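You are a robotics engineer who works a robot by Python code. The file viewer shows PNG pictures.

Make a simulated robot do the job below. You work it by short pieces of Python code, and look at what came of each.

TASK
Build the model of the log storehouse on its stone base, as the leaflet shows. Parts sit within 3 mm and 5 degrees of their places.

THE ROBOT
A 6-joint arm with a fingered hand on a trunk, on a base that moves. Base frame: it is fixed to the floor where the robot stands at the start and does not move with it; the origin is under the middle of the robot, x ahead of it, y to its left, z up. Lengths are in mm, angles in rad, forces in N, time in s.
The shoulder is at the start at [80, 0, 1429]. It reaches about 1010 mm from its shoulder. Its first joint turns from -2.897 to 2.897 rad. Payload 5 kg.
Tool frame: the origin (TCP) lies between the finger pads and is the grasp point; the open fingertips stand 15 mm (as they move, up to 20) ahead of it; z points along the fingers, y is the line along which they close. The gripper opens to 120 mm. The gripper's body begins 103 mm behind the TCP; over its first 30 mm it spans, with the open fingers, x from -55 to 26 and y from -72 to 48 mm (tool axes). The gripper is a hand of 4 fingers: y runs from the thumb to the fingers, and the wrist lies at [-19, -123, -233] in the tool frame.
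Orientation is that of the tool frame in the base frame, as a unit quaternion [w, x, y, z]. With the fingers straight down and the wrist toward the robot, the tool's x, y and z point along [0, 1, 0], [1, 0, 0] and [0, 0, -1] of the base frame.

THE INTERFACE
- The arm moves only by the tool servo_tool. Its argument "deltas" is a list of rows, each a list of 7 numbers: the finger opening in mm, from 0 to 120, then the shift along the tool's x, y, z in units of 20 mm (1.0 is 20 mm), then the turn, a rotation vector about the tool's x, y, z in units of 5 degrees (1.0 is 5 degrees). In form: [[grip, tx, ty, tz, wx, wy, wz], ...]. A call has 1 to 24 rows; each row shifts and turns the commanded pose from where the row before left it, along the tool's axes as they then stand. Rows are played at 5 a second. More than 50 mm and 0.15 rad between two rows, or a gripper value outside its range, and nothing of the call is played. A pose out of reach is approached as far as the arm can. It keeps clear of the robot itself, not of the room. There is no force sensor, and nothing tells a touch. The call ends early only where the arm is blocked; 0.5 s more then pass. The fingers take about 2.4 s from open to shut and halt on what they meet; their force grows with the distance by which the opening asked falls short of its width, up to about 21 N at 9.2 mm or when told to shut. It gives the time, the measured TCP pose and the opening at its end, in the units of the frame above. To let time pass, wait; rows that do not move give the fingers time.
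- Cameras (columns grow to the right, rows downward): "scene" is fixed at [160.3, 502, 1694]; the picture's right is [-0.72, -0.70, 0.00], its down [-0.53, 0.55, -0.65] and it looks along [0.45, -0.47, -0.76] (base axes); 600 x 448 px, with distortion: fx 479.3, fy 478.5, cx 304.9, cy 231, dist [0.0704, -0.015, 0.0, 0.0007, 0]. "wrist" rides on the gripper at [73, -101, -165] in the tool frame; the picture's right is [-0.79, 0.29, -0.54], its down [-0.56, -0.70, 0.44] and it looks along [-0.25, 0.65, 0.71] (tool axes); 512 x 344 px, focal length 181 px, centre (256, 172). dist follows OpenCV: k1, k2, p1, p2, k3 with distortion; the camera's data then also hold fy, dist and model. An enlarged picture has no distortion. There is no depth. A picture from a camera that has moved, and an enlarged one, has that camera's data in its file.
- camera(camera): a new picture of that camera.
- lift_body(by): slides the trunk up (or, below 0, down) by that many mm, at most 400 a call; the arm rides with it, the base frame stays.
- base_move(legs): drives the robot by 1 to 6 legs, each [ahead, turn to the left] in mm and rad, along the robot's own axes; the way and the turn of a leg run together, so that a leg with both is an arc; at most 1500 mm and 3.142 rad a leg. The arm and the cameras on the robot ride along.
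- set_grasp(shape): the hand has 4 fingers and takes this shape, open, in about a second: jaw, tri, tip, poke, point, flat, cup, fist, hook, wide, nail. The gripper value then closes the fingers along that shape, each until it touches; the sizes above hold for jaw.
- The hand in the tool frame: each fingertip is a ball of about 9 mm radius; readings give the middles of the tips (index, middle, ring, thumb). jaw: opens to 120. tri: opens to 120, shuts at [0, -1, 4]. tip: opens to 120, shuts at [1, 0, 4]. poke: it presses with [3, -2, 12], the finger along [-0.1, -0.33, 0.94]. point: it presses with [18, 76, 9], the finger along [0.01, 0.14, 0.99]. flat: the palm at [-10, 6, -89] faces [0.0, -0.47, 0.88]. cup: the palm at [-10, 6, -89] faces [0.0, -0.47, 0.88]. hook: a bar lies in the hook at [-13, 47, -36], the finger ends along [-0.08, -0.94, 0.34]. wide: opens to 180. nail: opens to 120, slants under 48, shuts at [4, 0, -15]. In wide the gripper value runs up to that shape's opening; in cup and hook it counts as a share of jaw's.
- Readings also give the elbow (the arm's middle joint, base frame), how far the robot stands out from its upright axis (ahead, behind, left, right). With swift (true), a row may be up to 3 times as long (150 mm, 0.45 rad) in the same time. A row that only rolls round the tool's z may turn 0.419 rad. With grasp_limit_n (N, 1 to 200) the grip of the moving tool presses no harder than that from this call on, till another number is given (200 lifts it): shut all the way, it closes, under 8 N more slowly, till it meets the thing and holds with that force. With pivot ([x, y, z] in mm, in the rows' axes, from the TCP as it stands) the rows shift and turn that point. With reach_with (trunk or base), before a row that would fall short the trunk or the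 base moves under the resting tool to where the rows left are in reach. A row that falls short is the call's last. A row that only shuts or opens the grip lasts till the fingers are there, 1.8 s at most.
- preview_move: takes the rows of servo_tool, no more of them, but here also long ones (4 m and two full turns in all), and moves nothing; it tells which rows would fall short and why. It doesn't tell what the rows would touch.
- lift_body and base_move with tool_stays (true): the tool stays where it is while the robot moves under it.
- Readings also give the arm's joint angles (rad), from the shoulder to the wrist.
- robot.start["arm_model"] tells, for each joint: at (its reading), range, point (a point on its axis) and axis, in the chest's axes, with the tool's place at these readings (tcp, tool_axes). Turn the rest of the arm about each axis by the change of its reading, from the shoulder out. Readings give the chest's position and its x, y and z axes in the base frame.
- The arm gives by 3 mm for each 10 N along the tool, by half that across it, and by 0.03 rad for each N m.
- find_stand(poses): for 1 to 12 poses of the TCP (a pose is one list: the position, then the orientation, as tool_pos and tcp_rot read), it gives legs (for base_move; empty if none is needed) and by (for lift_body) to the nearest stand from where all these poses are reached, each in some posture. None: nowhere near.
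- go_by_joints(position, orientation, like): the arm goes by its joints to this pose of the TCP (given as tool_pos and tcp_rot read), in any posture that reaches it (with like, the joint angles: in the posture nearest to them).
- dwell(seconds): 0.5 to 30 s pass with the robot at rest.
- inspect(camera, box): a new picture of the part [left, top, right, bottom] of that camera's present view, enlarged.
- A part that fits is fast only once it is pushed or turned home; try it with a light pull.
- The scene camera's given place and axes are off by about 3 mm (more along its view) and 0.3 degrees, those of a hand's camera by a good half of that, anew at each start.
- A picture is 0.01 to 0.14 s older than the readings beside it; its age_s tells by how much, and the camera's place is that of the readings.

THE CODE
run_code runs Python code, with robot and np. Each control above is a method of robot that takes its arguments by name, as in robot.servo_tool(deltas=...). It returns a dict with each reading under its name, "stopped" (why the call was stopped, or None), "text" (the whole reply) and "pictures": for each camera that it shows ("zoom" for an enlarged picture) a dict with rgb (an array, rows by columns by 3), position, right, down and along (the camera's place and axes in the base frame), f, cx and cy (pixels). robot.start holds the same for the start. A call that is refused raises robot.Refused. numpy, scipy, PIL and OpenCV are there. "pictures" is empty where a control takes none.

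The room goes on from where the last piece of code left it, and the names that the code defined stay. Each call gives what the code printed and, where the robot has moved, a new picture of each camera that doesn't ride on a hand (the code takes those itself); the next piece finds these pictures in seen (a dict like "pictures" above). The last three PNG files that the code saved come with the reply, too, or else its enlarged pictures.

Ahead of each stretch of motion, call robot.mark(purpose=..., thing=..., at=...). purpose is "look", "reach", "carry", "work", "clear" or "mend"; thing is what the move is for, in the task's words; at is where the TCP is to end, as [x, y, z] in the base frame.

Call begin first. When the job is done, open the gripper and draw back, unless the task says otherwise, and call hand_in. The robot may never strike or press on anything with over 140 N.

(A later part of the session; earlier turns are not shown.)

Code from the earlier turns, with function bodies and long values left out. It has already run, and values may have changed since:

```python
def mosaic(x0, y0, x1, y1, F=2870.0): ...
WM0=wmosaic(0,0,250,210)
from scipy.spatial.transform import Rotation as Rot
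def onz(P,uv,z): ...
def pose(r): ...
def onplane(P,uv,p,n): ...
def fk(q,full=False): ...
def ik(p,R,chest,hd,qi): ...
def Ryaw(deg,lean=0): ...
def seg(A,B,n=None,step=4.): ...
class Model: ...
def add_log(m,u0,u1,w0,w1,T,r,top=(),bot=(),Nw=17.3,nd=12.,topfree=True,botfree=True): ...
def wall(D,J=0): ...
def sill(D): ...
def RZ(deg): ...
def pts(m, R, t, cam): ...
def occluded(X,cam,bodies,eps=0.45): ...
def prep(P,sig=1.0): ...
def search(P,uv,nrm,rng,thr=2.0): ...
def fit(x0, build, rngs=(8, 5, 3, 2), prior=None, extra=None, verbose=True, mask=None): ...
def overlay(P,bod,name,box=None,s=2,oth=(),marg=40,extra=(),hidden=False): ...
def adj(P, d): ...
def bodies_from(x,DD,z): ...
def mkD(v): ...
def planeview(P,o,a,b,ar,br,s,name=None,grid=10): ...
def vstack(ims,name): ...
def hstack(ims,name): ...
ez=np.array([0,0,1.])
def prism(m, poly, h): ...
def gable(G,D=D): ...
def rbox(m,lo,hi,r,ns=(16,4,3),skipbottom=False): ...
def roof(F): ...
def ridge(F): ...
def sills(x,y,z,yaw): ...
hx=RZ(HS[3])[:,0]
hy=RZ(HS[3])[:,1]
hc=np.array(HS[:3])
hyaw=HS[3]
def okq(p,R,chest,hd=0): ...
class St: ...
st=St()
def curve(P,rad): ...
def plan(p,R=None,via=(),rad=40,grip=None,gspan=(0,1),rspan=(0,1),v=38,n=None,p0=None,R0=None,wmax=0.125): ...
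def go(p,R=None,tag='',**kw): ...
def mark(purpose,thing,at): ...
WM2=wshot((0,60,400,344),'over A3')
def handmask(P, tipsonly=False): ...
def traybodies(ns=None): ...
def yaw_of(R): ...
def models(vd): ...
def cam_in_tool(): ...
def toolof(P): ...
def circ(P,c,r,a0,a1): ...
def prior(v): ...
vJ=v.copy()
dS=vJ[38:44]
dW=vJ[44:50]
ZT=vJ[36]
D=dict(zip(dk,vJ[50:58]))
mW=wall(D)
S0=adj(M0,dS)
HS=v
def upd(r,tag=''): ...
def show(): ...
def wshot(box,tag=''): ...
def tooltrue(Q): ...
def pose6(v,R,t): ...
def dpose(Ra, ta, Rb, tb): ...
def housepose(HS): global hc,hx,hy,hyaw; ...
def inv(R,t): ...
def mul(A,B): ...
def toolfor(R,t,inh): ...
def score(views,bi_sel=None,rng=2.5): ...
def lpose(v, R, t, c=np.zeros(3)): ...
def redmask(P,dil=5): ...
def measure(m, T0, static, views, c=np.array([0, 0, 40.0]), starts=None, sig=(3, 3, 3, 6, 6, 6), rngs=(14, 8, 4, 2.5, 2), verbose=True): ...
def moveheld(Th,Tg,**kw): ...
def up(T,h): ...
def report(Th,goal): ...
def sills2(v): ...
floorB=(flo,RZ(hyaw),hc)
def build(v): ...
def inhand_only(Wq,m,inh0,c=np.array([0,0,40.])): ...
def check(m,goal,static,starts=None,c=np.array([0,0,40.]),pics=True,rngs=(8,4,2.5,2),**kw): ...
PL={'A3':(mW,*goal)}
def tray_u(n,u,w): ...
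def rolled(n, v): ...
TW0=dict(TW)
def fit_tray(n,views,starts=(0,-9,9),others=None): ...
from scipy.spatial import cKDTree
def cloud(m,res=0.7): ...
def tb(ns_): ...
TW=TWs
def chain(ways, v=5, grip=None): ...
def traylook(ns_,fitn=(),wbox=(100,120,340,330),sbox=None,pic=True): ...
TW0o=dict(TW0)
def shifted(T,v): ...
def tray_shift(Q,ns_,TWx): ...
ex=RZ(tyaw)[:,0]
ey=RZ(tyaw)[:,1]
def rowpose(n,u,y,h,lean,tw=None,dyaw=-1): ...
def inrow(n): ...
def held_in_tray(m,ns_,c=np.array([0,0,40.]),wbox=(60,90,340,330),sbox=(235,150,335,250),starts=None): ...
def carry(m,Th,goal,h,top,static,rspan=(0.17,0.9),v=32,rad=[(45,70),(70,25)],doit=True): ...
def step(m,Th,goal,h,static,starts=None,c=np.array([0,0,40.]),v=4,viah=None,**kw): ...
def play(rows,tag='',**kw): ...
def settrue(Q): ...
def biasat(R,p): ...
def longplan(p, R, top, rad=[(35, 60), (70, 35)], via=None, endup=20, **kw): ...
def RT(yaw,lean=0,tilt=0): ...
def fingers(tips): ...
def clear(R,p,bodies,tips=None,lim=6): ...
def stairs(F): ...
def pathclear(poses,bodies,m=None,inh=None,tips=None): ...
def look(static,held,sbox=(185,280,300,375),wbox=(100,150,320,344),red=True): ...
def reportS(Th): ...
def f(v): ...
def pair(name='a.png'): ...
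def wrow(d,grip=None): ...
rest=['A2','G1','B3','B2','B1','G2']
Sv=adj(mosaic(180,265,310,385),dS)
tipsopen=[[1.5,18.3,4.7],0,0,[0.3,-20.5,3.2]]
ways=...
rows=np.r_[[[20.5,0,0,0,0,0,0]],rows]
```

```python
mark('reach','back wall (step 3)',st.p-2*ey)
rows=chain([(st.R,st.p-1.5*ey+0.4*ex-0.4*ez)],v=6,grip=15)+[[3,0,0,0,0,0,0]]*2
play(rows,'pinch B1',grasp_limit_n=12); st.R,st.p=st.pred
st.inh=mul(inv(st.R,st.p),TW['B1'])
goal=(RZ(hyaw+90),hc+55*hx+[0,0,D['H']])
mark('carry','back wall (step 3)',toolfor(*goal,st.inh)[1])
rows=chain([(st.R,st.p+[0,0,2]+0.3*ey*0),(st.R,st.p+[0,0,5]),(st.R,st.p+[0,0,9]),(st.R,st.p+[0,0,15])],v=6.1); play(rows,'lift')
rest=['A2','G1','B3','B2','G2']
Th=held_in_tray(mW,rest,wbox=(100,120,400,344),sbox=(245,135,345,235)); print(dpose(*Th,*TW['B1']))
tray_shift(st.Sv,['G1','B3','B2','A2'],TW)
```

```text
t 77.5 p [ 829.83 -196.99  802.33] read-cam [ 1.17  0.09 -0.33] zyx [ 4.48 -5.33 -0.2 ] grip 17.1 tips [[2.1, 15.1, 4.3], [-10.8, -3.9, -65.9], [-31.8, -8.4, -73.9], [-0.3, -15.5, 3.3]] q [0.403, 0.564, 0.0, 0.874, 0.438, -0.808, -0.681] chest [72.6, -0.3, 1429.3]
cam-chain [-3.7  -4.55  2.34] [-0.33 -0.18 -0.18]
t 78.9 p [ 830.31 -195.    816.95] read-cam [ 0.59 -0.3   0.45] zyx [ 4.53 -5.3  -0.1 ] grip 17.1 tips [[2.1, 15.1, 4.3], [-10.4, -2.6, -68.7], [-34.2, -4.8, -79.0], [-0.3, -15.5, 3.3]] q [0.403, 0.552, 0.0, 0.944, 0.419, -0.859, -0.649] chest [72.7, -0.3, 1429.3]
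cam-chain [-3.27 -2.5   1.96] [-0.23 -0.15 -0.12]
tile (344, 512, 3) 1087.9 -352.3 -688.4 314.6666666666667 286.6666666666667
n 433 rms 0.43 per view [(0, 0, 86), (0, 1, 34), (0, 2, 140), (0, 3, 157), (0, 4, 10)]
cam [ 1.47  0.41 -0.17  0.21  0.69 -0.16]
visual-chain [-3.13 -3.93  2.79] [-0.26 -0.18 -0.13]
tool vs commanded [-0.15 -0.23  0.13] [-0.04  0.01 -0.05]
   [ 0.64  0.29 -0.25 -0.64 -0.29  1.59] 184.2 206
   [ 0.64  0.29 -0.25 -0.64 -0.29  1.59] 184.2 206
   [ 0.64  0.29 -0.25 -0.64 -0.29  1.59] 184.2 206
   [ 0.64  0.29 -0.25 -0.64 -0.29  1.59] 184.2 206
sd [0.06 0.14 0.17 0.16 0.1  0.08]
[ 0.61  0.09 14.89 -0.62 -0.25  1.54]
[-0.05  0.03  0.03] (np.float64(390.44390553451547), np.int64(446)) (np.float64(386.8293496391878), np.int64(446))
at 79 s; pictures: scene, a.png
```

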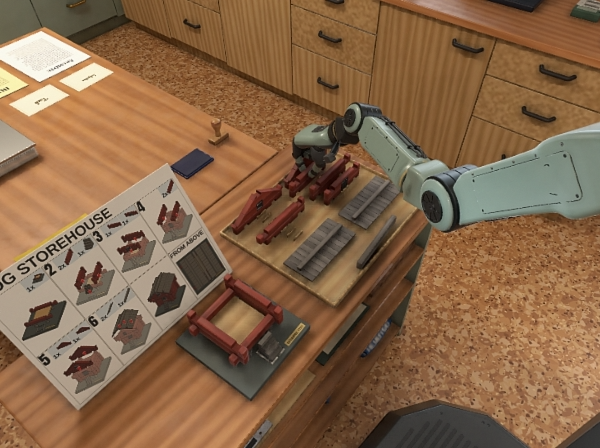

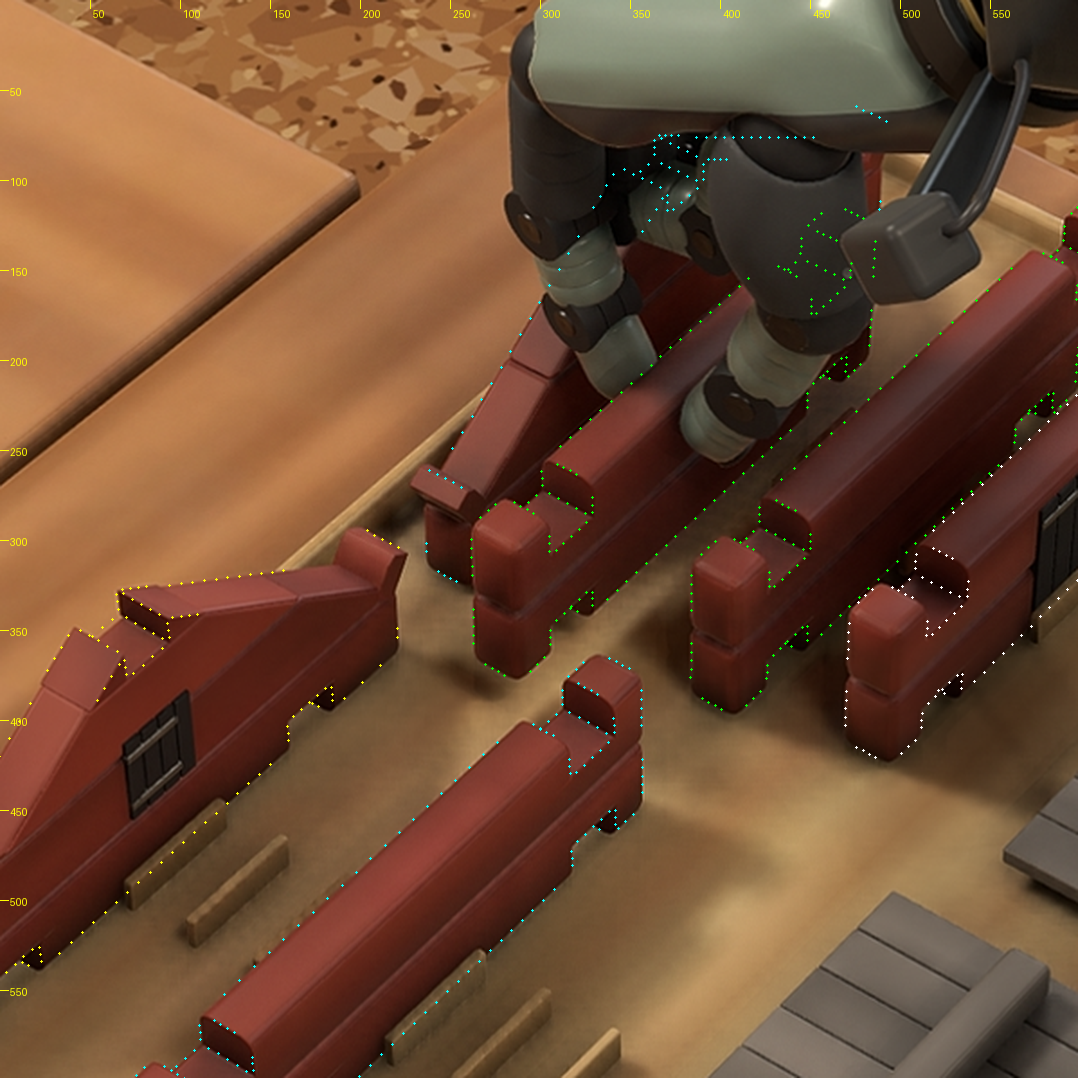

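```python
lb=onz(S0,(1396,850),755.5); lb2=onz(S0,(500,1654),755.5); ld=(lb2-lb)/np.linalg.norm(lb2-lb)
lt=onplane(S0,(1008,200),lb,ld); print(lb,lb2,lt,np.degrees(np.arctan2(np.linalg.norm((lt-lb)[:2]),(lt-lb)[2])))
lu=(lt-lb)/np.linalg.norm(lt-lb); ln=np.cross(ld,lu)
class Leaf: pass
leaf=Leaf(); g=np.stack(np.meshgrid(np.arange(0,np.linalg.norm(lb2-lb),3),np.arange(0,np.linalg.norm(lt-lb),3)),-1).reshape(-1,2); leaf.tree=cKDTree(lb+g[:,:1]*ld+g[:,1:]*lu); leafB=(leaf,np.eye(3),np.zeros(3))
def HBs():
    o=dict(PL); o['s0'],o['s1']=sills(*HS); o['leaf']=leafB; return o
def statics(): return sills(*HS)+[floorB]+[PL[k] for k in PL if k!='ST']
def carry(m,Th,goal,h,top,tray,rspan=(0.17,0.9),v=36,rad=[(45,70),(70,25)],via=None,doit=True,wmax=0.13):
    inh=mul(inv(st.R,st.p),Th); Rh,ph=toolfor(*up(goal,h),inh)
    rows=longplan(ph,Rh,top,rad=rad,rspan=rspan,v=v,via=via,wmax=wmax)
    b=st.p-st.cmd[1]; b2=biasat(Rh,ph)[0]; n=len(plan.poses)
    poses=[(p_+b+(b2-b)*(i+1)/n,R_) for i,(p_,R_) in enumerate(plan.poses)]
    o=pathclear(poses[3:],{**HBs(),**tb(tray)},m,inh); print(o)
    if doit and min(o.values(),default=99)>3: play(rows,'carry'); st.pred=st.next; st.inh=inh; return True
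    print('not played'); return False
STAT=statics()
KB=dict(sbox=(175,255,290,375),wbox=(90,130,340,344))
if carry(mW,Th,goal,30,912,rest):
    Th=check(mW,goal,STAT,starts=[[0,0,0,0,a,b] for a in (0,2) for b in (-1.5,1.5)],**KB)
```

```text
[755.2  139.67 755.5 ] [717.67 555.34 755.5 ] [ 905.02  153.2  1016.94] 29.914554187662365
21 every row is in reach bias [ 0.11 -0.18  0.28]
{'part-G2': 24.8, 'part-A3': 9.1, 'part-A1': 8.7}
t 83.6 p [675.82 240.79 893.33] read-cam [ 0.08 -0.19  0.97] zyx [ 5.19 -4.96 -0.77] grip 17.8 tips [[2.1, 15.1, 4.3], [-10.4, -2.6, -68.7], [-34.2, -4.8, -79.0], [0.4, -14.6, 2.2]] q [-0.501, 0.166, 0.0, 1.761, -0.297, -1.253, 0.403] chest [72.7, -0.0, 1429.3]
cam-chain [-0.04 -3.48 -0.58] [-0.42 -0.08 -0.03]
tile (344, 512, 3) 1087.9 7.8 -688.4 254.66666666666669 286.6666666666667
wrist fit 209 268 [ 0.77 -0.69  1.6   0.82 -0.94 -0.79] sd [0.31 0.31 0.17 1.23 1.19 0.92]
visual-chain [ 1.86 -3.73 -0.87] [-0.41 -0.07  0.06]
tool vs commanded [ 1.75 -3.55 -1.15] [-0.35 -0.07  0.12]
   [ 0.38  0.25  0.41  0.56 -0.63 -1.03] 168.1 215
   [ 0.37  0.24  0.4   0.55 -0.63 -1.04] 168.1 215
   [ 0.38  0.25  0.41  0.55 -0.63 -1.04] 168.0 215
   [ 0.41 -0.58  0.17  5.77 -0.64  0.68] 105.5 215
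sd [0.06 0.17 0.25 0.18 0.1  0.08]
held vs goal [-3.21 -0.64 29.27  0.53 -0.28 -0.91]
 notch 55 [-3.25 -1.57 29.53]
 notch -55 [-3.24  0.18 29.01]
in hand change [ 0.82  0.63  0.41  0.56 -0.63 -1.03]
at 84 s; pictures: scene, a.png
```

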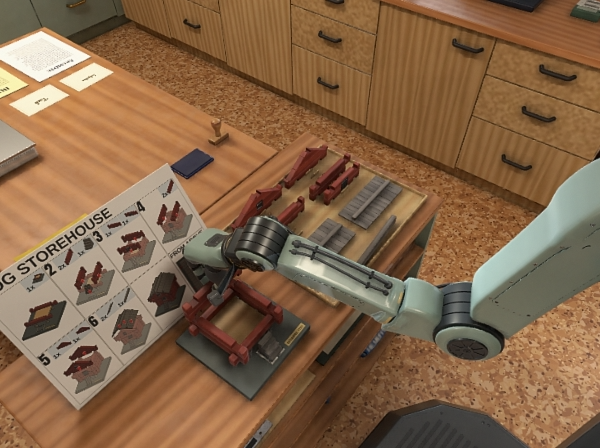

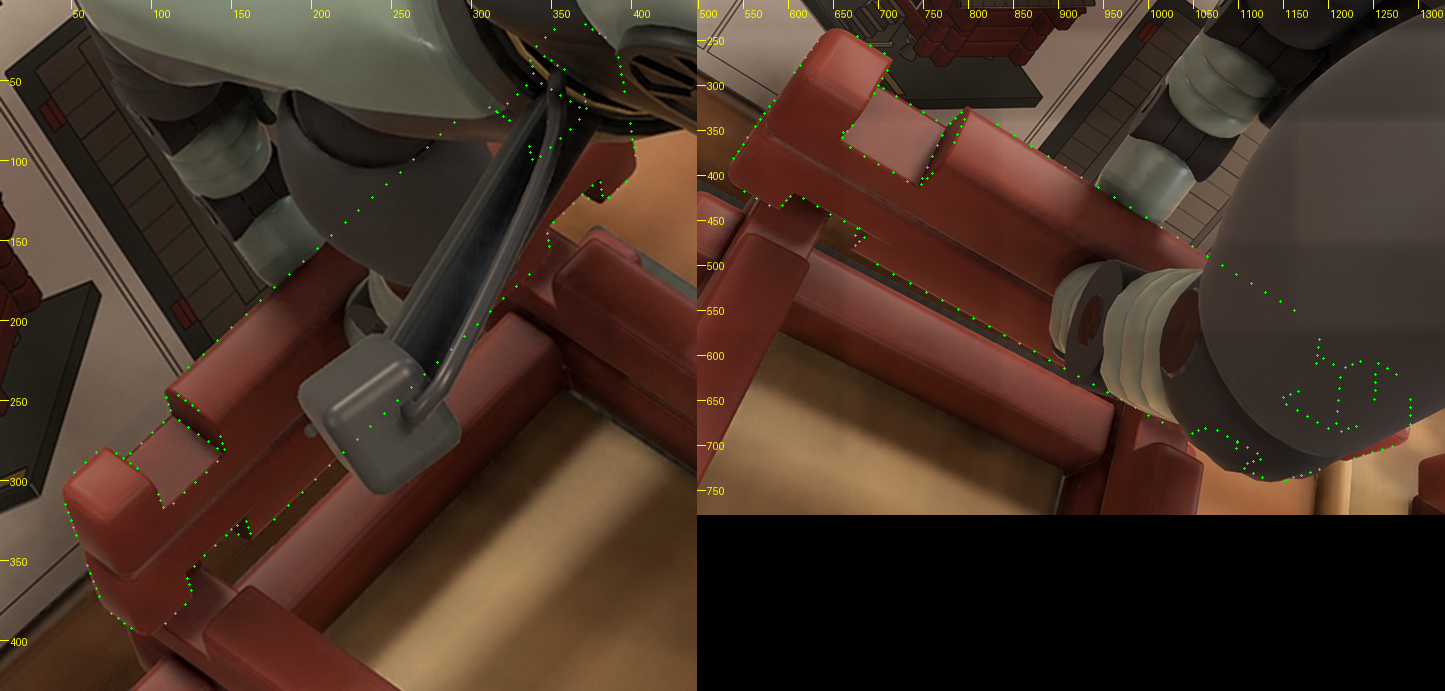

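```python
def refit(names_,scenes,Wv,held):
    T0={n:PL[n] for n in names_}; others=sills(*HS)+[floorB]+[PL[k] for k in PL if k not in names_ and k!='ST']
    def bod(v): return [(T0[n][0],*lpose(v[6+6*i:12+6*i],*T0[n][1:],np.array([0,0,12.]))) for i,n in enumerate(names_)]
    def b(v):
        B=bod(v); o=[(Q,B,others+h) for Q,h in scenes]
        if Wv is not None: o.append((adj(Wv,v[:6]),B+[x for x in others if x is not floorB],[floorB]+held))
        return o
    sg=np.r_[1,1,1,2,2,2,np.tile([1,1,0.3,1,0.2,0.7],len(names_))]
    v=fit(np.zeros(6+6*len(names_)),b,rngs=(4,3,2),prior=lambda v:v/sg); print(v[:6]); 
    for i,n in enumerate(names_):
        PL[n]=bod(v)[i]; print(n,v[6+6*i:12+6*i],'sd',fit.sd[6+6*i:12+6*i])
    return adj(Wv,v[:6]) if Wv is not None else None
def notchpts(n,u,w=42.):
    m,R,t=PL[n]; return t+R@np.array([u,0,w])
def goal_over(Pa,Pb,z,dirhint):
    d=Pa-Pb; d[2]=0; L=np.linalg.norm(d); d/=L
    if d@dirhint<0: d=-d
    print('notch distance',round(L,2)); c=(Pa+Pb)/2
    return RZ(np.degrees(np.arctan2(d[1],d[0]))),np.r_[c[:2],z]
Sv['mask']=~redmask(Sv); Sclear=Sv
Wq=refit(['A3','A1'],[(Sclear,[]),(st.Sv,[(mW,*Th)])],st.Wv,[(mW,*Th)])
g2=goal_over(notchpts('A3',-55),notchpts('A1',-55),hc[2]+D['H'],hy); print(dpose(*g2,*goal)); goal=g2; STAT=statics()
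settrue(Wq); Th=measure(mW,Th,STAT,[st.Sv,Wq],rngs=(3,2)); report(Th,goal)
```

```text
n 769 rms 0.4 per view [(0, 0, 145), (0, 1, 145), (1, 0, 121), (1, 1, 110), (2, 0, 105), (2, 1, 42), (2, 2, 44), (2, 3, 39)]
[ 0.13 -0.15 -0.2  -0.44 -0.18  0.58]
A3 [ 0.06 -0.11 -0.04 -0.17  0.08  0.03] sd [0.07 0.05 0.14 0.08 0.1  0.04]
A1 [ 0.21 -0.13  0.34  0.03 -0.04 -0.03] sd [0.09 0.09 0.18 0.12 0.09 0.05]
notch distance 110.98
[-0.11 -0.23  0.    0.    0.    0.25]
visual-chain [ 1.76 -3.7  -0.65] [-0.39 -0.05  0.03]
   [ 0.04  0.07  0.16  0.   -0.03 -0.01] 166.8 214
sd [0.06 0.18 0.25 0.18 0.1  0.08]
held vs goal [-3.04 -0.32 29.44  0.54 -0.31 -1.17]
 notch 55 [-3.09 -1.5  29.73]
 notch -55 [-3.06  0.75 29.15]
at 84 s; pictures: none, as the robot has not moved
```

```python
Th=step(mW,Th,goal,15.5,STAT,viah=25,v=5,**KB)
```

```text
t 84.6 p [672.59 245.44 879.9 ] read-cam [ 1.41 -1.04 -0.3 ] zyx [ 6.18 -5.68 -0.86] grip 17.8 tips [[2.1, 15.1, 4.3], [-10.4, -2.6, -68.7], [-34.2, -4.8, -79.0], [0.4, -15.8, 1.9]] q [-0.508, 0.148, 0.0, 1.737, -0.3, -1.201, 0.408] chest [72.6, -0.0, 1429.3]
cam-chain [-2.04 -2.07 -0.09] [-0.21 -0.23 -0.21]
tile (344, 512, 3) 1087.9 7.8 -688.4 254.66666666666669 286.6666666666667
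wrist fit 182 231 [ 1.54 -0.91  0.72  2.13 -0.88 -0.22] sd [0.29 0.29 0.19 1.29 1.18 0.93]
visual-chain [-0.22 -2.4   0.86] [-0.15 -0.29 -0.11]
tool vs commanded [-1.99  1.4   1.53] [ 0.24 -0.24 -0.13]
   [-0.21 -0.36 -0.17 -0.39  1.85  0.61] 146.0 198
sd [0.07 0.19 0.28 0.18 0.11 0.09]
held vs goal [ 0.32  0.94 16.87 -0.65  1.65  0.47]
 notch 55 [ 0.47  1.45 15.28]
 notch -55 [ 0.52  0.56 18.46]
in hand change [-1.5  -0.64 -0.15 -0.39  1.85  0.61]
at 85 s; pictures: scene, a.png
```

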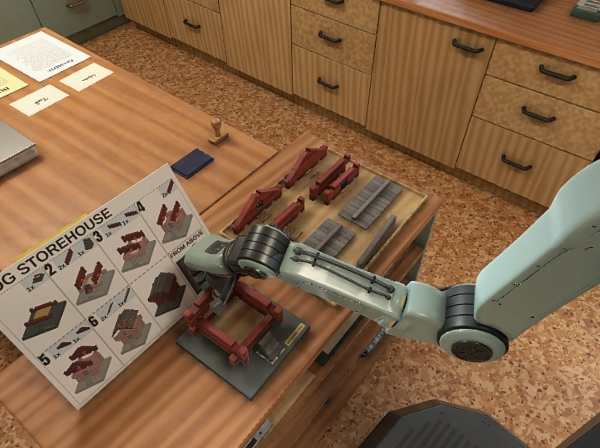

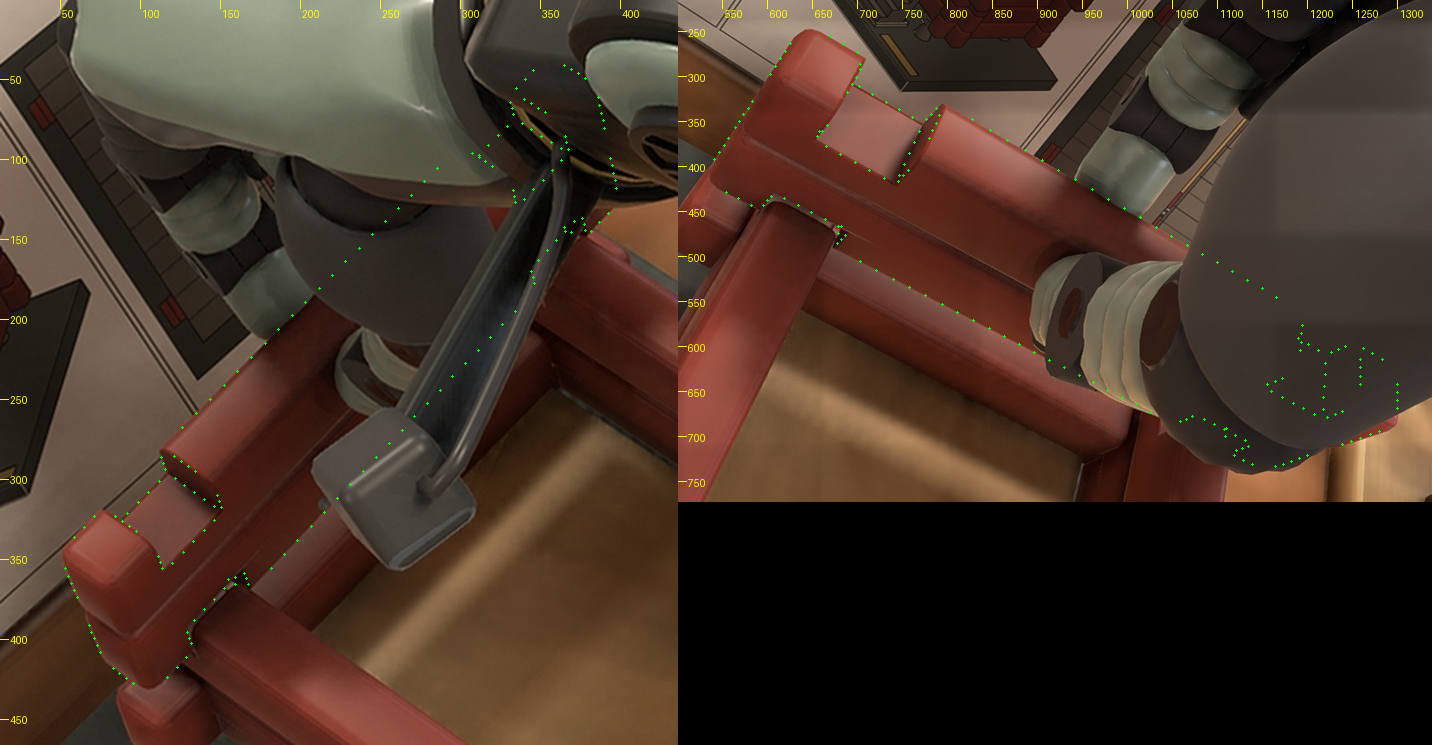

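```python
def nudge(m,Th,goal,d,static,c=np.array([0,0,6.]),n=2,then=None,**kw):
    # move the held part by d (mm, deg) in the goal's axes; then: a further straight descent
    inh=mul(inv(st.R,st.p),Th); d=np.array(d,float)
    Rn=goal[0]@Rot.from_rotvec(np.radians(d[3:])).as_matrix()@goal[0].T@Th[0]; tn=Th[1]+Th[0]@c+goal[0]@d[:3]-Rn@c
    ways=[toolfor(Rn,tn,inh)]
    rows=chain(ways,v=max(0.5,np.linalg.norm(ways[0][1]-st.p)/n+1e-3))
    if then:
        R_,p_=st.pred; k=int(np.ceil(abs(then)/3)); rows+=[[st.grip,*(R_.T@np.array([0,0,then/k])/20),0,0,0]]*k; st.pred=(R_,p_+[0,0,then])
    play(rows); st.inh=inh
    return check(m,goal,static,**kw)
Th=nudge(mW,Th,goal,[-0.5,-1.2,-0.8,0.5,-1.2,-0.45],STAT,**KB)
```

```text
t 85.3 p [676.03 243.23 879.31] read-cam [ 0.57  0.37 -0.51] zyx [ 5.72 -5.01  0.11] grip 17.8 tips [[2.1, 15.1, 4.3], [-10.4, -2.6, -68.7], [-34.2, -4.8, -79.0], [0.4, -15.8, 1.9]] q [-0.497, 0.155, 0.0, 1.728, -0.283, -1.206, 0.41] chest [72.7, -0.2, 1429.3]
cam-chain [-0.32 -3.21  0.08] [-0.44 -0.13 -0.13]
tile (344, 512, 3) 1087.9 7.8 -688.4 254.66666666666669 286.6666666666667
wrist fit 186 228 [ 0.54 -0.3   0.39 -0.28  1.18  0.32] sd [0.29 0.29 0.19 1.31 1.21 0.92]
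visual-chain [ 0.34 -3.71  0.38] [-0.47 -0.16 -0.18]
tool vs commanded [ 0.55 -1.3  -0.48] [-0.32  0.13 -0.08]
   [ 0.14  0.6   0.46 -0.12 -1.56 -0.35] 154.4 207
sd [0.06 0.18 0.26 0.18 0.1  0.08]
held vs goal [-0.42  0.07 16.05 -0.11 -0.8  -0.41]
 notch 55 [-0.51 -0.31 16.82]
 notch -55 [-0.49  0.47 15.28]
in hand change [ 1.23  0.51  0.47 -0.12 -1.56 -0.35]
at 85 s; pictures: scene, a.png
```

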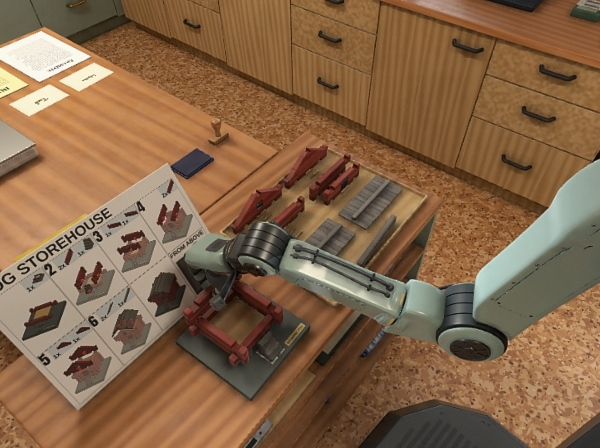

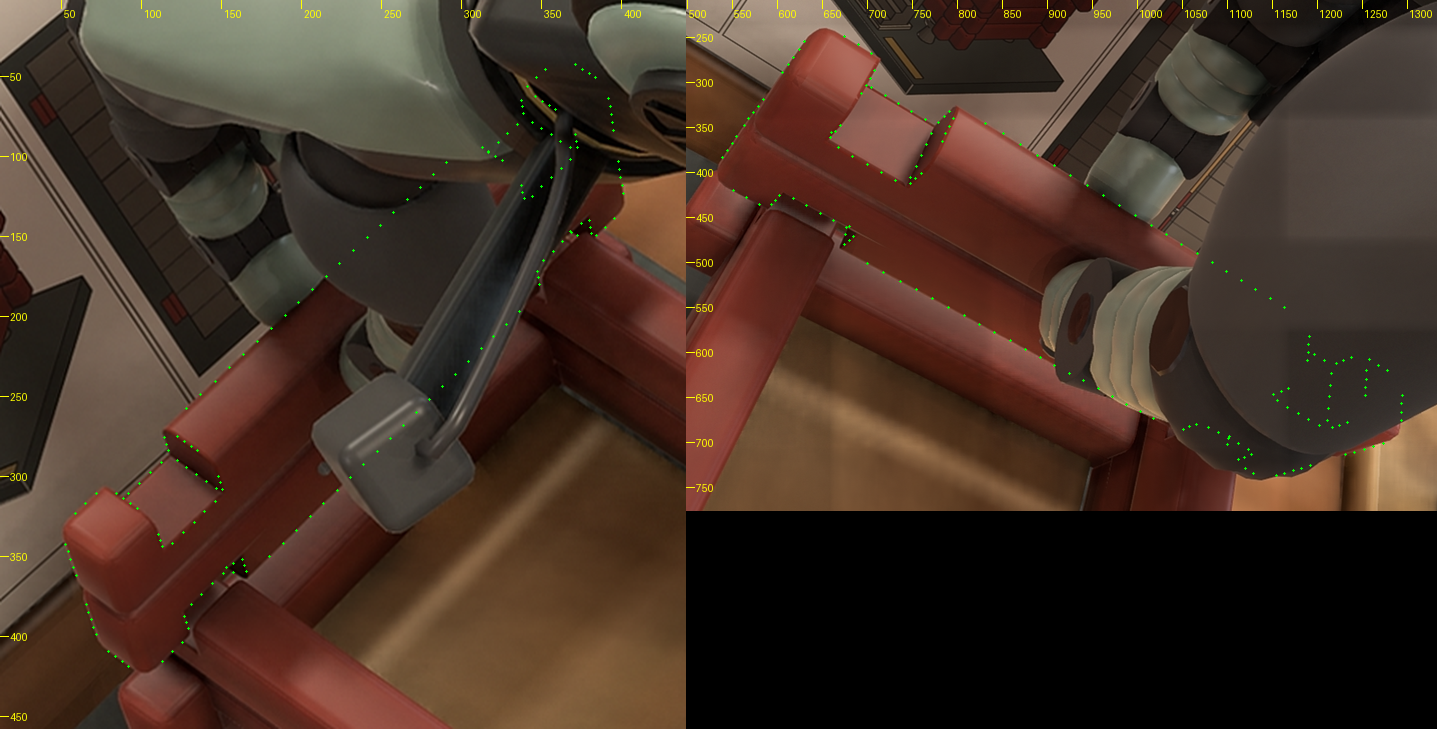

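```python
Th=nudge(mW,Th,goal,[0.3,0,-2,0,0.2,0.3],STAT,n=1,then=-6.5,**KB)
```

```text
t 86.4 p [675.8  242.69 869.2 ] read-cam [0.2  1.51 0.1 ] zyx [ 6.08 -4.93 -0.02] grip 17.8 tips [[2.1, 15.1, 4.3], [-10.4, -2.6, -68.7], [-34.2, -4.8, -79.0], [0.4, -15.8, 1.9]] q [-0.494, 0.154, 0.0, 1.703, -0.279, -1.176, 0.408] chest [72.7, -0.0, 1429.3]
cam-chain [-0.46 -4.26 -1.53] [-0.38 -0.03 -0.08]
tile (344, 512, 3) 1087.9 7.8 -688.4 254.66666666666669 286.6666666666667
wrist fit 170 213 [ 0.74 -1.67 -0.34  3.03 -0.97 -0.96] sd [0.29 0.29 0.19 1.32 1.27 1.02]
visual-chain [ 0.94 -3.24  0.08] [-0.33 -0.12  0.08]
tool vs commanded [ 0.57  0.54 -0.3 ] [0.14 0.05 0.26]
   [-0.05 -0.27 -0.26  0.69  0.24 -0.05] 129.7 186
sd [0.07 0.2  0.3  0.19 0.13 0.11]
held vs goal [ 0.22 -0.34  6.99  0.61 -0.51  0.11]
 notch 55 [ 0.16 -0.3   7.48]
 notch -55 [ 0.17 -0.5   6.5 ]
in hand change [-0.21  0.22 -0.26  0.69  0.24 -0.05]
at 86 s; pictures: scene, a.png
```

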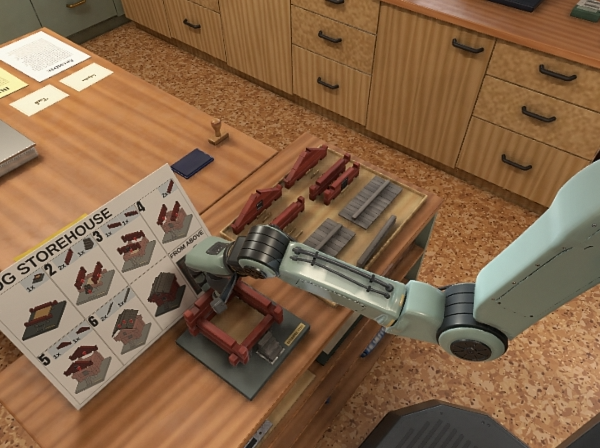

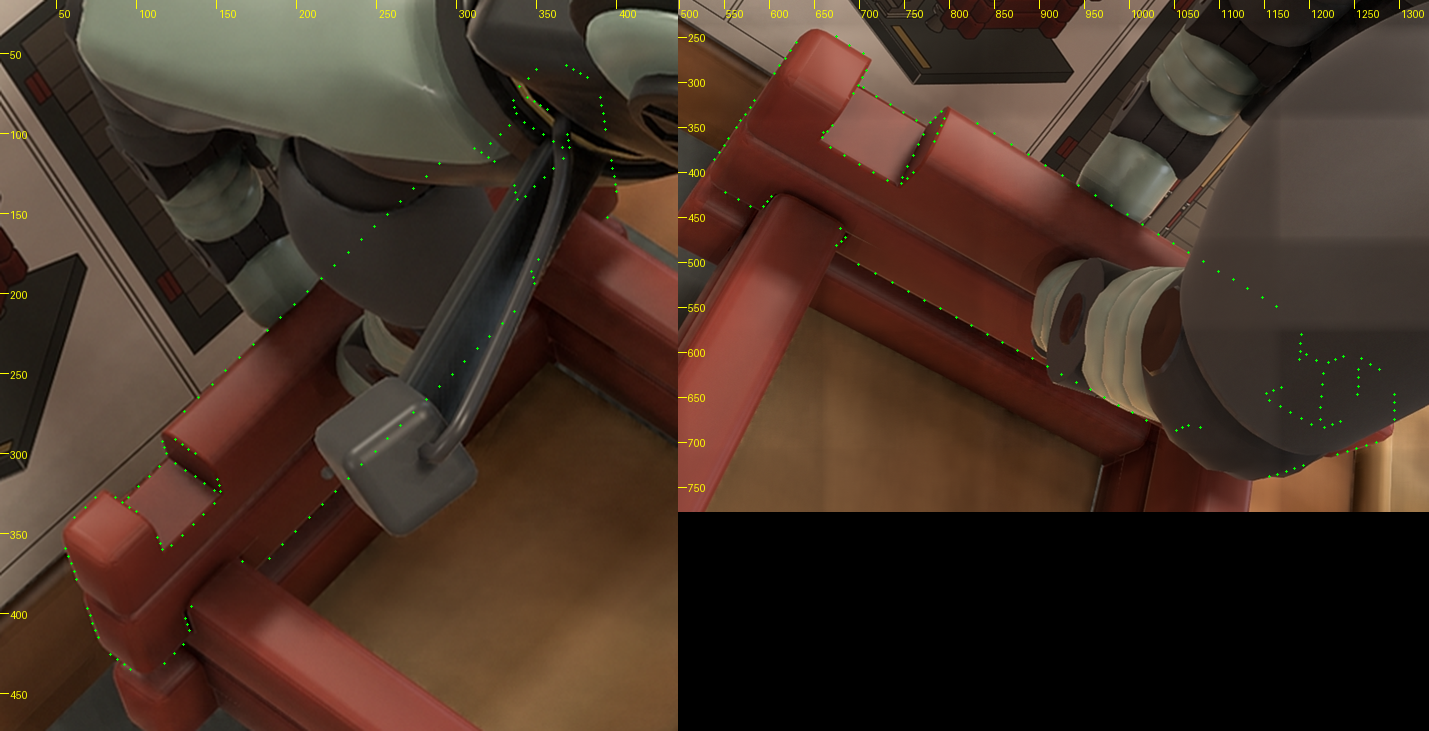

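```python
st.inh=mul(inv(st.R,st.p),Th)
play(chain([(st.R,st.p+[0,0,-6.8])],v=3)); Th=check(mW,goal,STAT,**KB)
Ti=(RZ(vJ[3*3+2]),np.r_[vJ[9:11],ZT])
o=Ti[1]+Ti[0][:,1]*D['T']/2
hstack([planeview(Q,o,-Ti[0][:,0],ez,(-30,30),(-5,55),9,grid=5) for Q in (S0,adj(WM0,dW+vJ[72:78]),adj(WM2,dW+vJ[84:90]))],'b.png')
```

```text
t 87.4 p [674.83 244.53 864.84] read-cam [ 0.57  0.07 -0.44] zyx [ 6.05 -5.06 -0.  ] grip 17.8 tips [[2.1, 15.1, 4.3], [-10.4, -2.6, -68.7], [-34.2, -4.8, -79.0], [0.4, -15.8, 1.9]] q [-0.497, 0.148, 0.0, 1.689, -0.283, -1.159, 0.415] chest [72.5, -0.1, 1429.3]
cam-chain [-1.42 -2.45  0.91] [-0.35 -0.16 -0.11]
tile (344, 512, 3) 1087.9 7.8 -688.4 254.66666666666669 286.6666666666667
wrist fit 146 213 [ 0.63  0.09  1.5   4.18 -1.41 -1.33] sd [0.29 0.27 0.18 1.29 1.27 1.03]
visual-chain [ 0.39 -2.58  0.42] [-0.28 -0.28  0.12]
tool vs commanded [-0.56  0.69  0.34] [ 0.05 -0.16  0.04]
   [-0.11 -0.12 -0.28 -0.1   0.25 -0.04] 128.0 170
sd [0.07 0.21 0.3  0.2  0.13 0.12]
held vs goal [ 0.72 -0.2   0.25  0.35 -0.29  0.1 ]
 notch 55 [ 0.69 -0.14  0.53]
 notch -55 [ 0.69 -0.34 -0.03]
in hand change [-0.29 -0.19 -0.28 -0.1   0.25 -0.04]
at 87 s; pictures: scene, a.png, b.png
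```

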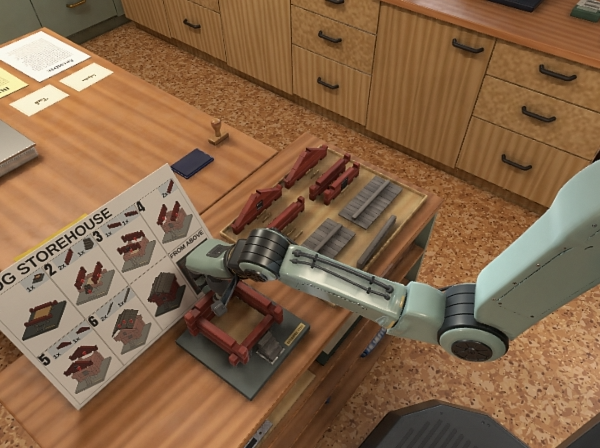

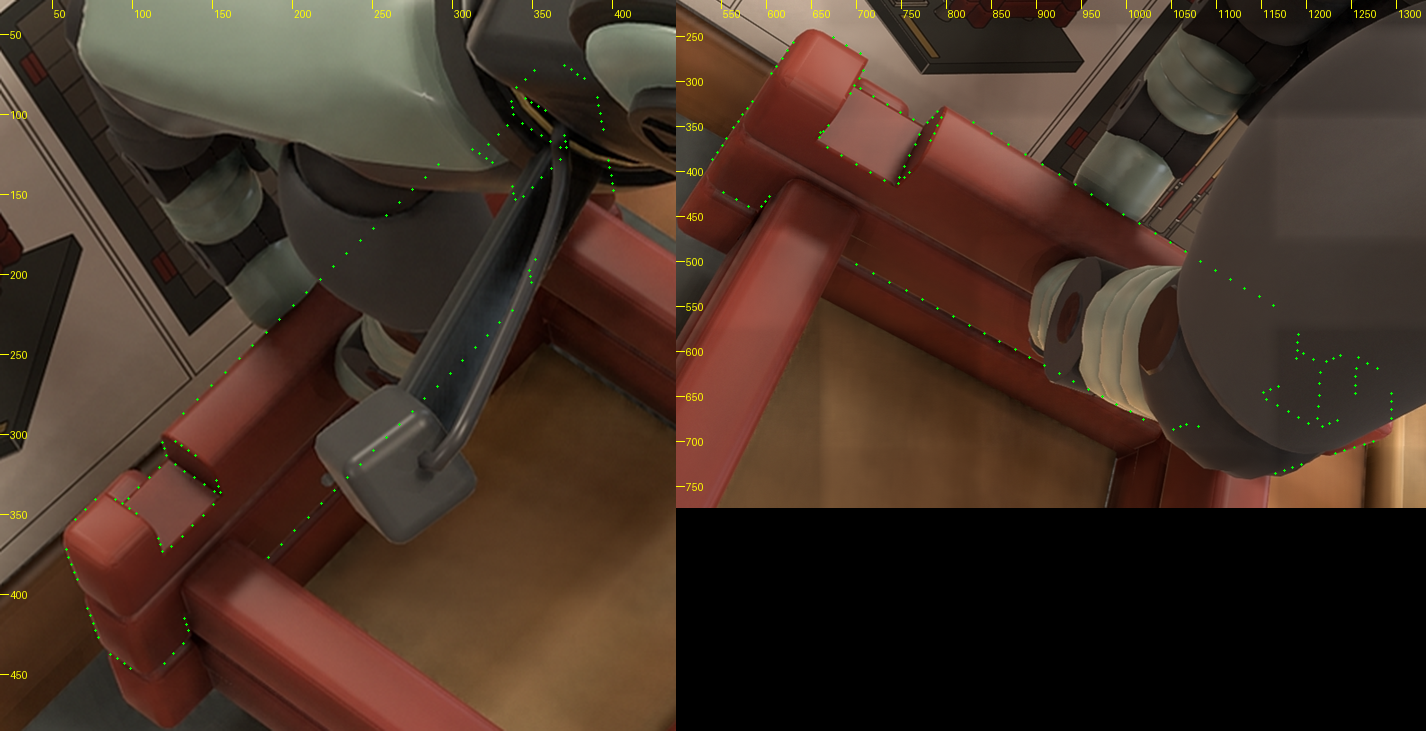

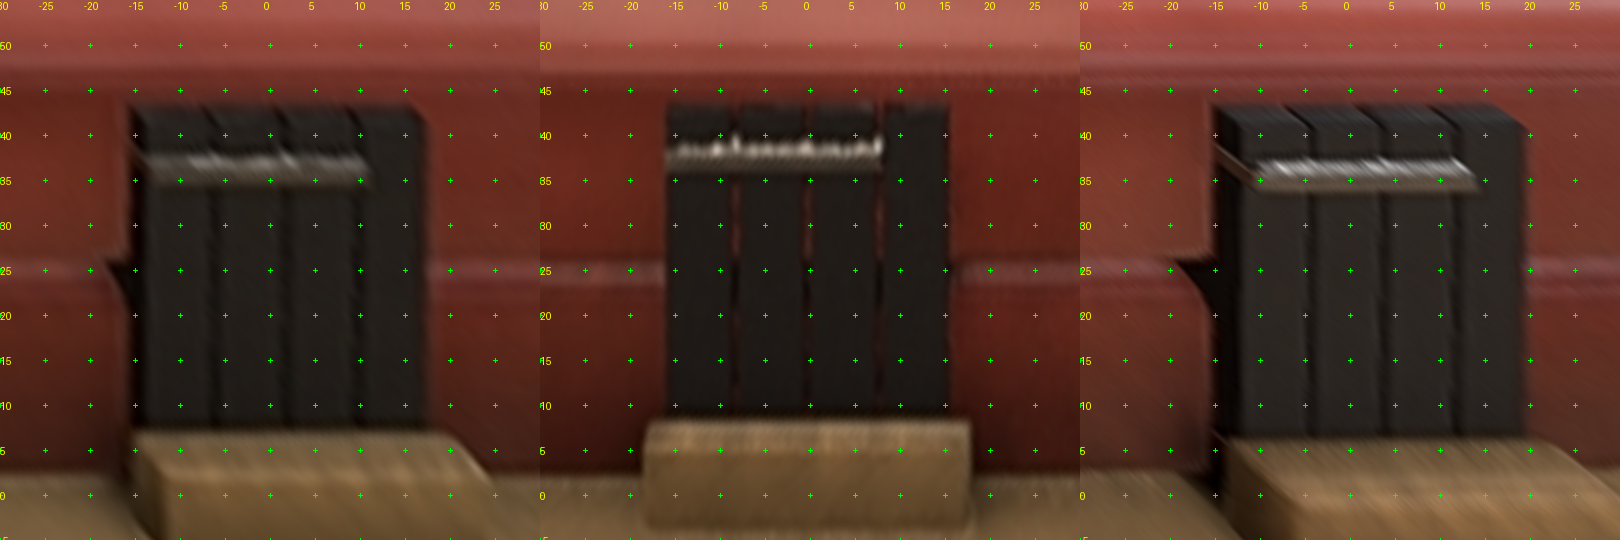

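```python
PL['B1']=(mW,*lpose(np.array([0.6,-0.2,0,0,0,0.1]),*goal))
mark('clear','back wall (step 3)',st.p+[0,0,45])
play([wrow([0,0,0],grip=24)],'open')
rest=['A2','G1','B3','B2','G2']
Rg,pg=rowpose('B3',0,-0.5,40,-5,dyaw=-1.5)
print(clear(Rg,pg,tb(rest),[[1.5,20.5,4.7],0,0,[0.3,-22,3.2]]))
mark('reach','door wall (step 3)',pg)
rows=longplan(pg+[0,0,24],Rg,905,rad=[(25,50),(80,55)],v=42); print(pathclear(plan.poses[1:],{**HBs(),**tb(rest)}))
play(rows,'to B3'); st.pred=st.next
traylook(rest,(),wbox=(100,100,400,344)); print(inrow('B3'))
Sclear=adj(mosaic(180,255,300,385),dS); Sclear['mask']=~redmask(Sclear)
refit(['A3','A1','B1'],[(Sclear,[])],None,[]); overlay(Sclear,[PL[k] for k in ('A3','A1','B1')],'b.png',oth=statics()[:3],s=1.7)
```

```text
t 88.5 p [675.17 243.44 862.92] read-cam [ 0.43 -0.04 -0.22] zyx [ 6.07 -4.93  0.04] grip 22.6 tips [[1.6, 18.4, 3.8], [-10.4, -2.6, -68.7], [-34.2, -4.8, -79.0], [0.4, -18.1, 2.9]] q [-0.497, 0.148, 0.0, 1.688, -0.283, -1.157, 0.415] chest [72.5, -0.1, 1429.3]
cam-chain [-1.08 -3.54 -1.01] [-0.32 -0.02 -0.09]
{'i-B3': 4.0, 't-B3': 3.6, 'i-B2': -0.4}
20 every row is in reach bias [-2.39 -4.26  2.54]
{'i-B1': 16.8, 't-B1': 12.6, 'i-B3': 13.5, 't-B3': 6.3, 'i-B2': 12.1}
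t 92.9 p [ 754.39 -254.81  823.6 ] read-cam [0.21 1.01 0.7 ] zyx [ 5.38 -4.94 -0.07] grip 25.4 tips [[3.2, 21.1, 4.0], [-12.5, -2.9, -55.9], [-31.9, -8.0, -66.5], [0.0, -21.7, 3.9]] q [0.559, 0.426, 0.0, 1.176, 0.489, -1.037, -0.778] chest [72.5, -0.2, 1429.3]
cam-chain [-1.81 -4.65  0.57] [-0.23 -0.05  0.02]
tile (344, 512, 3) 1087.9 -352.3 -688.4 314.6666666666667 286.6666666666667
n 412 rms 0.41 per view [(0, 0, 77), (0, 1, 37), (0, 2, 113), (0, 3, 85), (0, 4, 94)]
cam [ 1.16 -0.83 -0.2   0.19 -3.56  0.75] [0.21 0.25 0.13 0.92 0.8  0.5 ]
visual-chain [-1.3  -4.38  1.37] [-0.07  0.06  0.1 ]
tool vs commanded [ 1.09 -0.12 -1.17] [0.08 0.16 0.22]
[-0.24  0.55 62.83]
n 390 rms 0.37 per view [(0, 0, 110), (0, 1, 110), (0, 2, 146)]
[0. 0. 0. 0. 0. 0.]
A3 [-0.34  0.05  0.06  0.    0.1  -0.04] sd [0.17 0.11 0.29 0.16 0.15 0.08]
A1 [-0.05 -0.08 -0.03 -0.05  0.04  0.12] sd [0.17 0.14 0.29 0.17 0.14 0.09]
B1 [-0.33 -0.27  0.13  0.1   0.03 -0.16] sd [0.14 0.17 0.28 0.18 0.12 0.08]
at 93 s; pictures: scene, a.png, b.png
```

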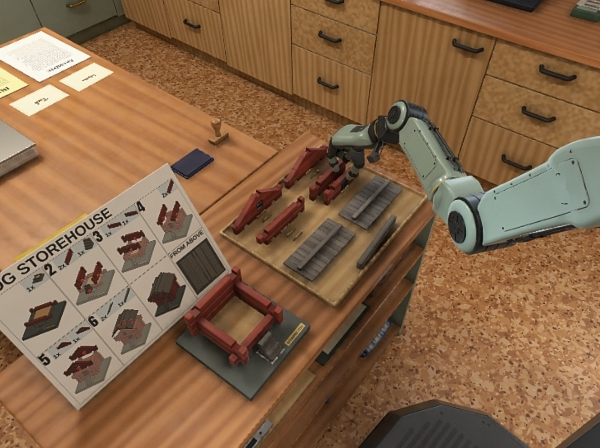

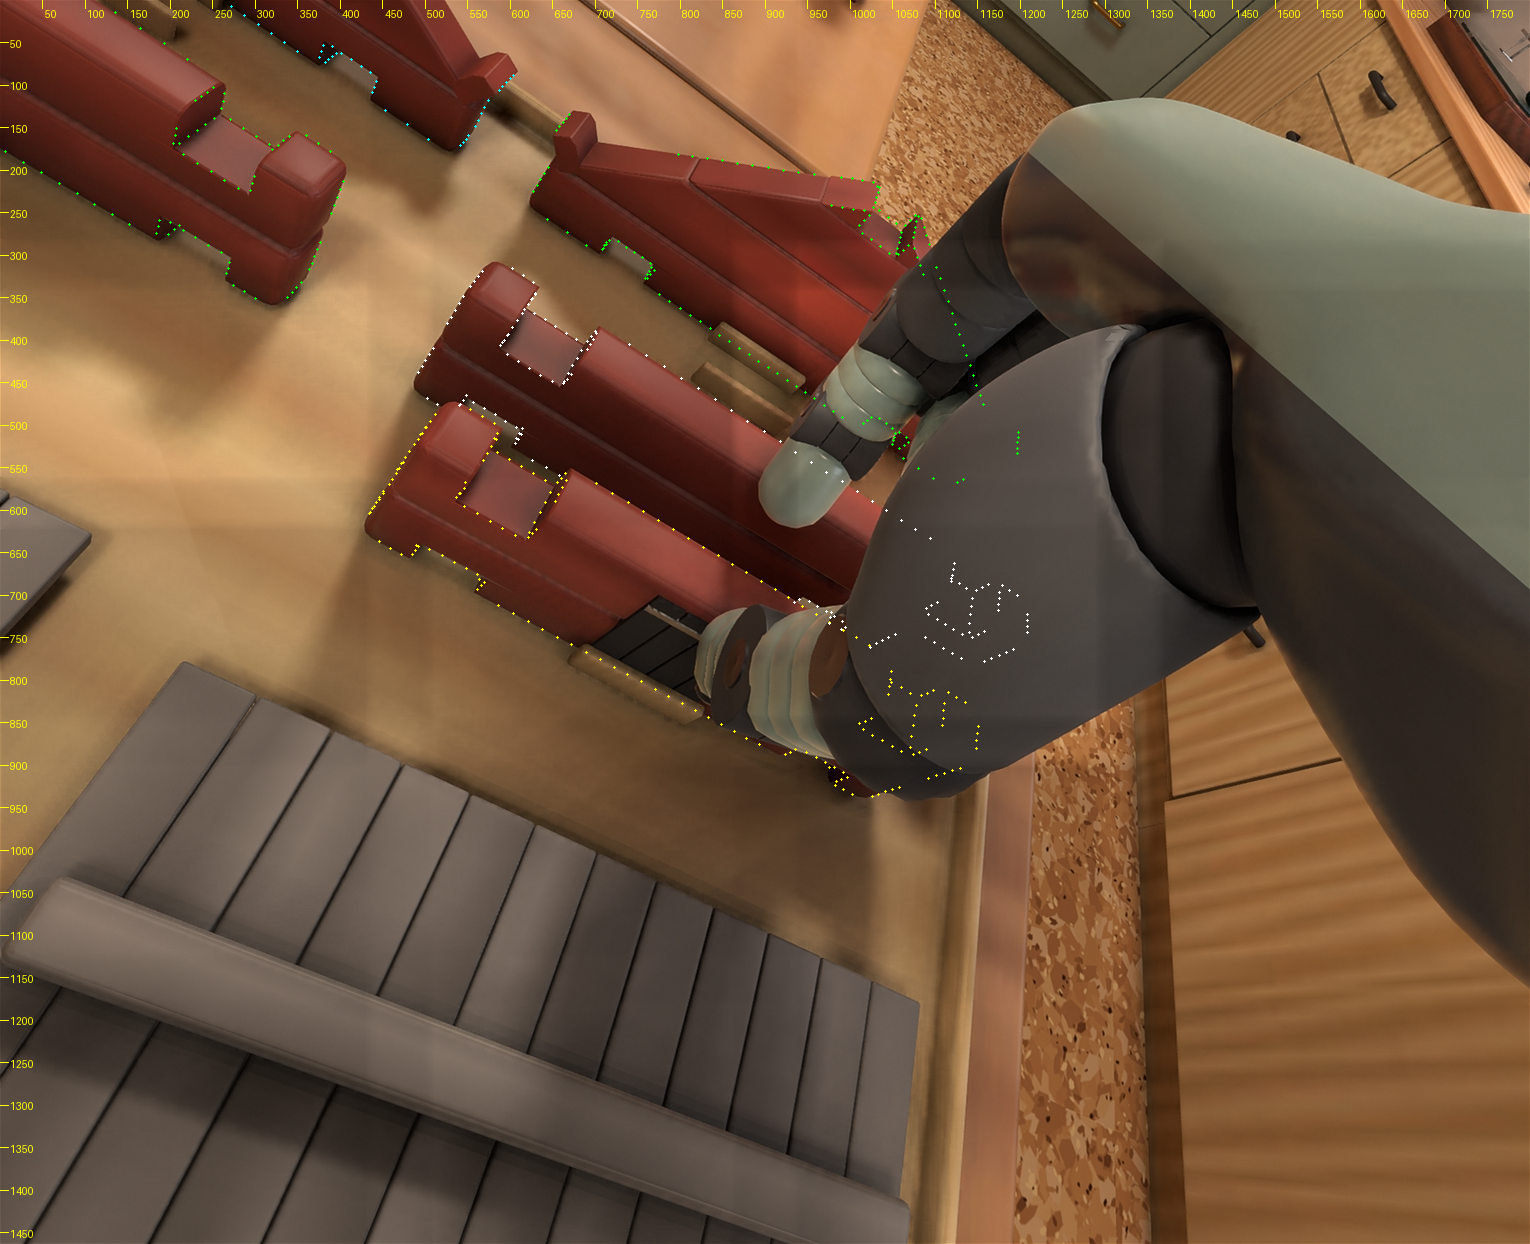

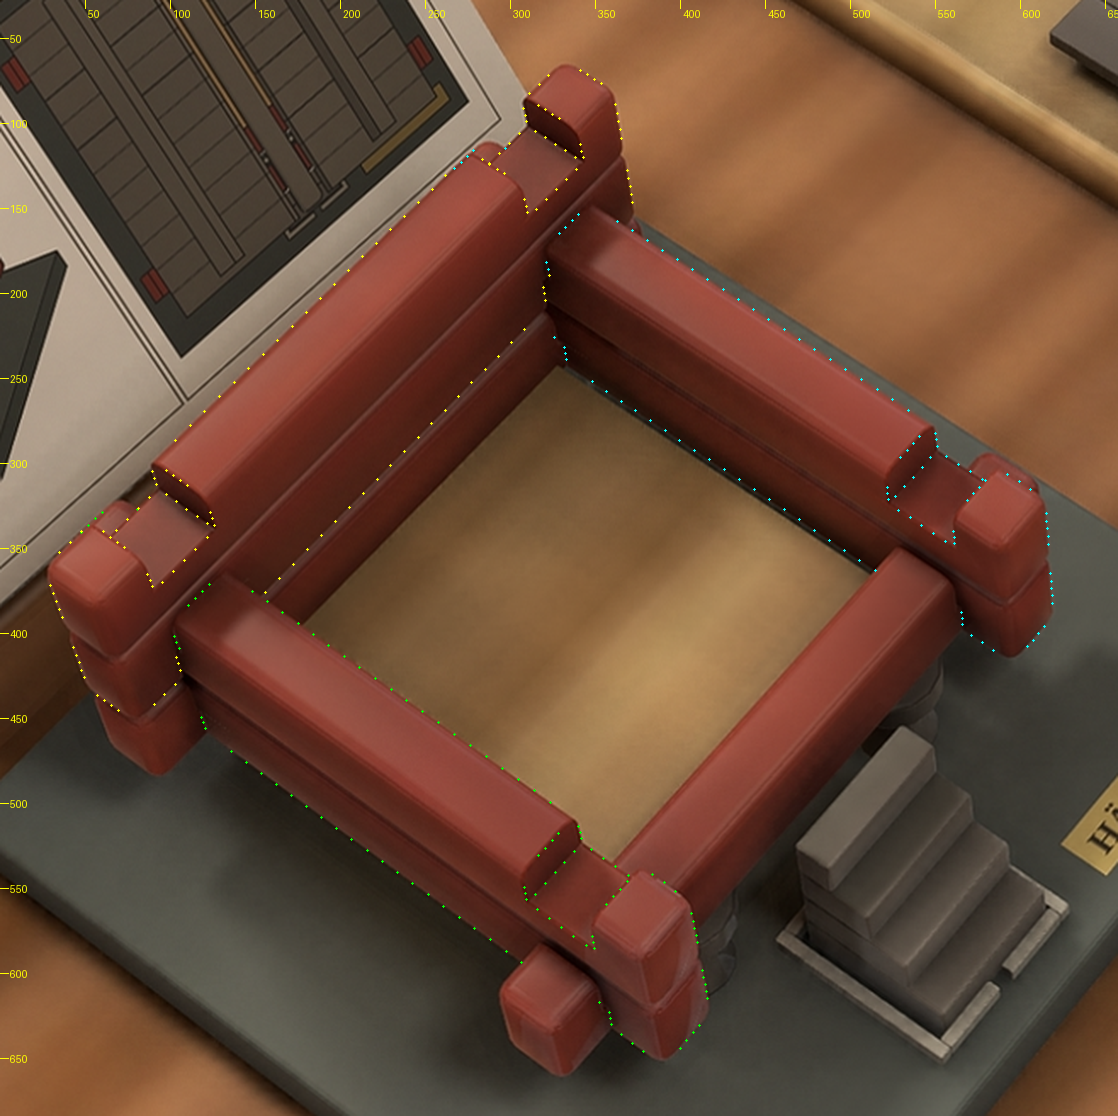

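```python
Rg,pg=rowpose('B3',0,-0.3,40.3,-5,dyaw=-2.5)
play(plan(pg,Rg,v=8),'down'); st.pred=(Rg,pg)
traylook(rest,(),wbox=(100,100,400,344),pic=False); print(inrow('B3'),clear(st.R,st.p,tb(rest)))
overlay(st.Wv,traybodies(rest),'a.png',box=[350,200,1300,1000],s=1)
```

```text
t 94.0 p [ 751.21 -253.53  801.42] read-cam [1.79 0.33 1.58] zyx [ 4.11 -5.1  -0.31] grip 25.4 tips [[3.2, 21.1, 4.0], [-12.5, -2.9, -55.9], [-31.9, -8.0, -66.5], [0.0, -21.7, 3.9]] q [0.555, 0.417, 0.0, 1.122, 0.492, -0.965, -0.789] chest [72.6, -0.3, 1429.3]
cam-chain [-4.11 -3.52  0.92] [-0.37 -0.06 -0.06]
tile (344, 512, 3) 1087.9 -352.3 -688.4 314.6666666666667 286.6666666666667
n 356 rms 0.4 per view [(0, 0, 72), (0, 1, 23), (0, 2, 83), (0, 3, 77), (0, 4, 95)]
cam [ 1.75 -1.19  0.09  0.95 -1.39  0.81] [0.19 0.24 0.12 0.94 0.75 0.57]
visual-chain [-2.74 -3.8   2.34] [-0.27 -0.06 -0.02]
tool vs commanded [-1.41  0.6   0.97] [-0.2  -0.13 -0.12]
[ 0.75 -1.62 41.26] {'i-B3': 3.4, 't-B3': 4.4, 'i-B2': 1.1}
at 94 s; pictures: scene, a.png
```

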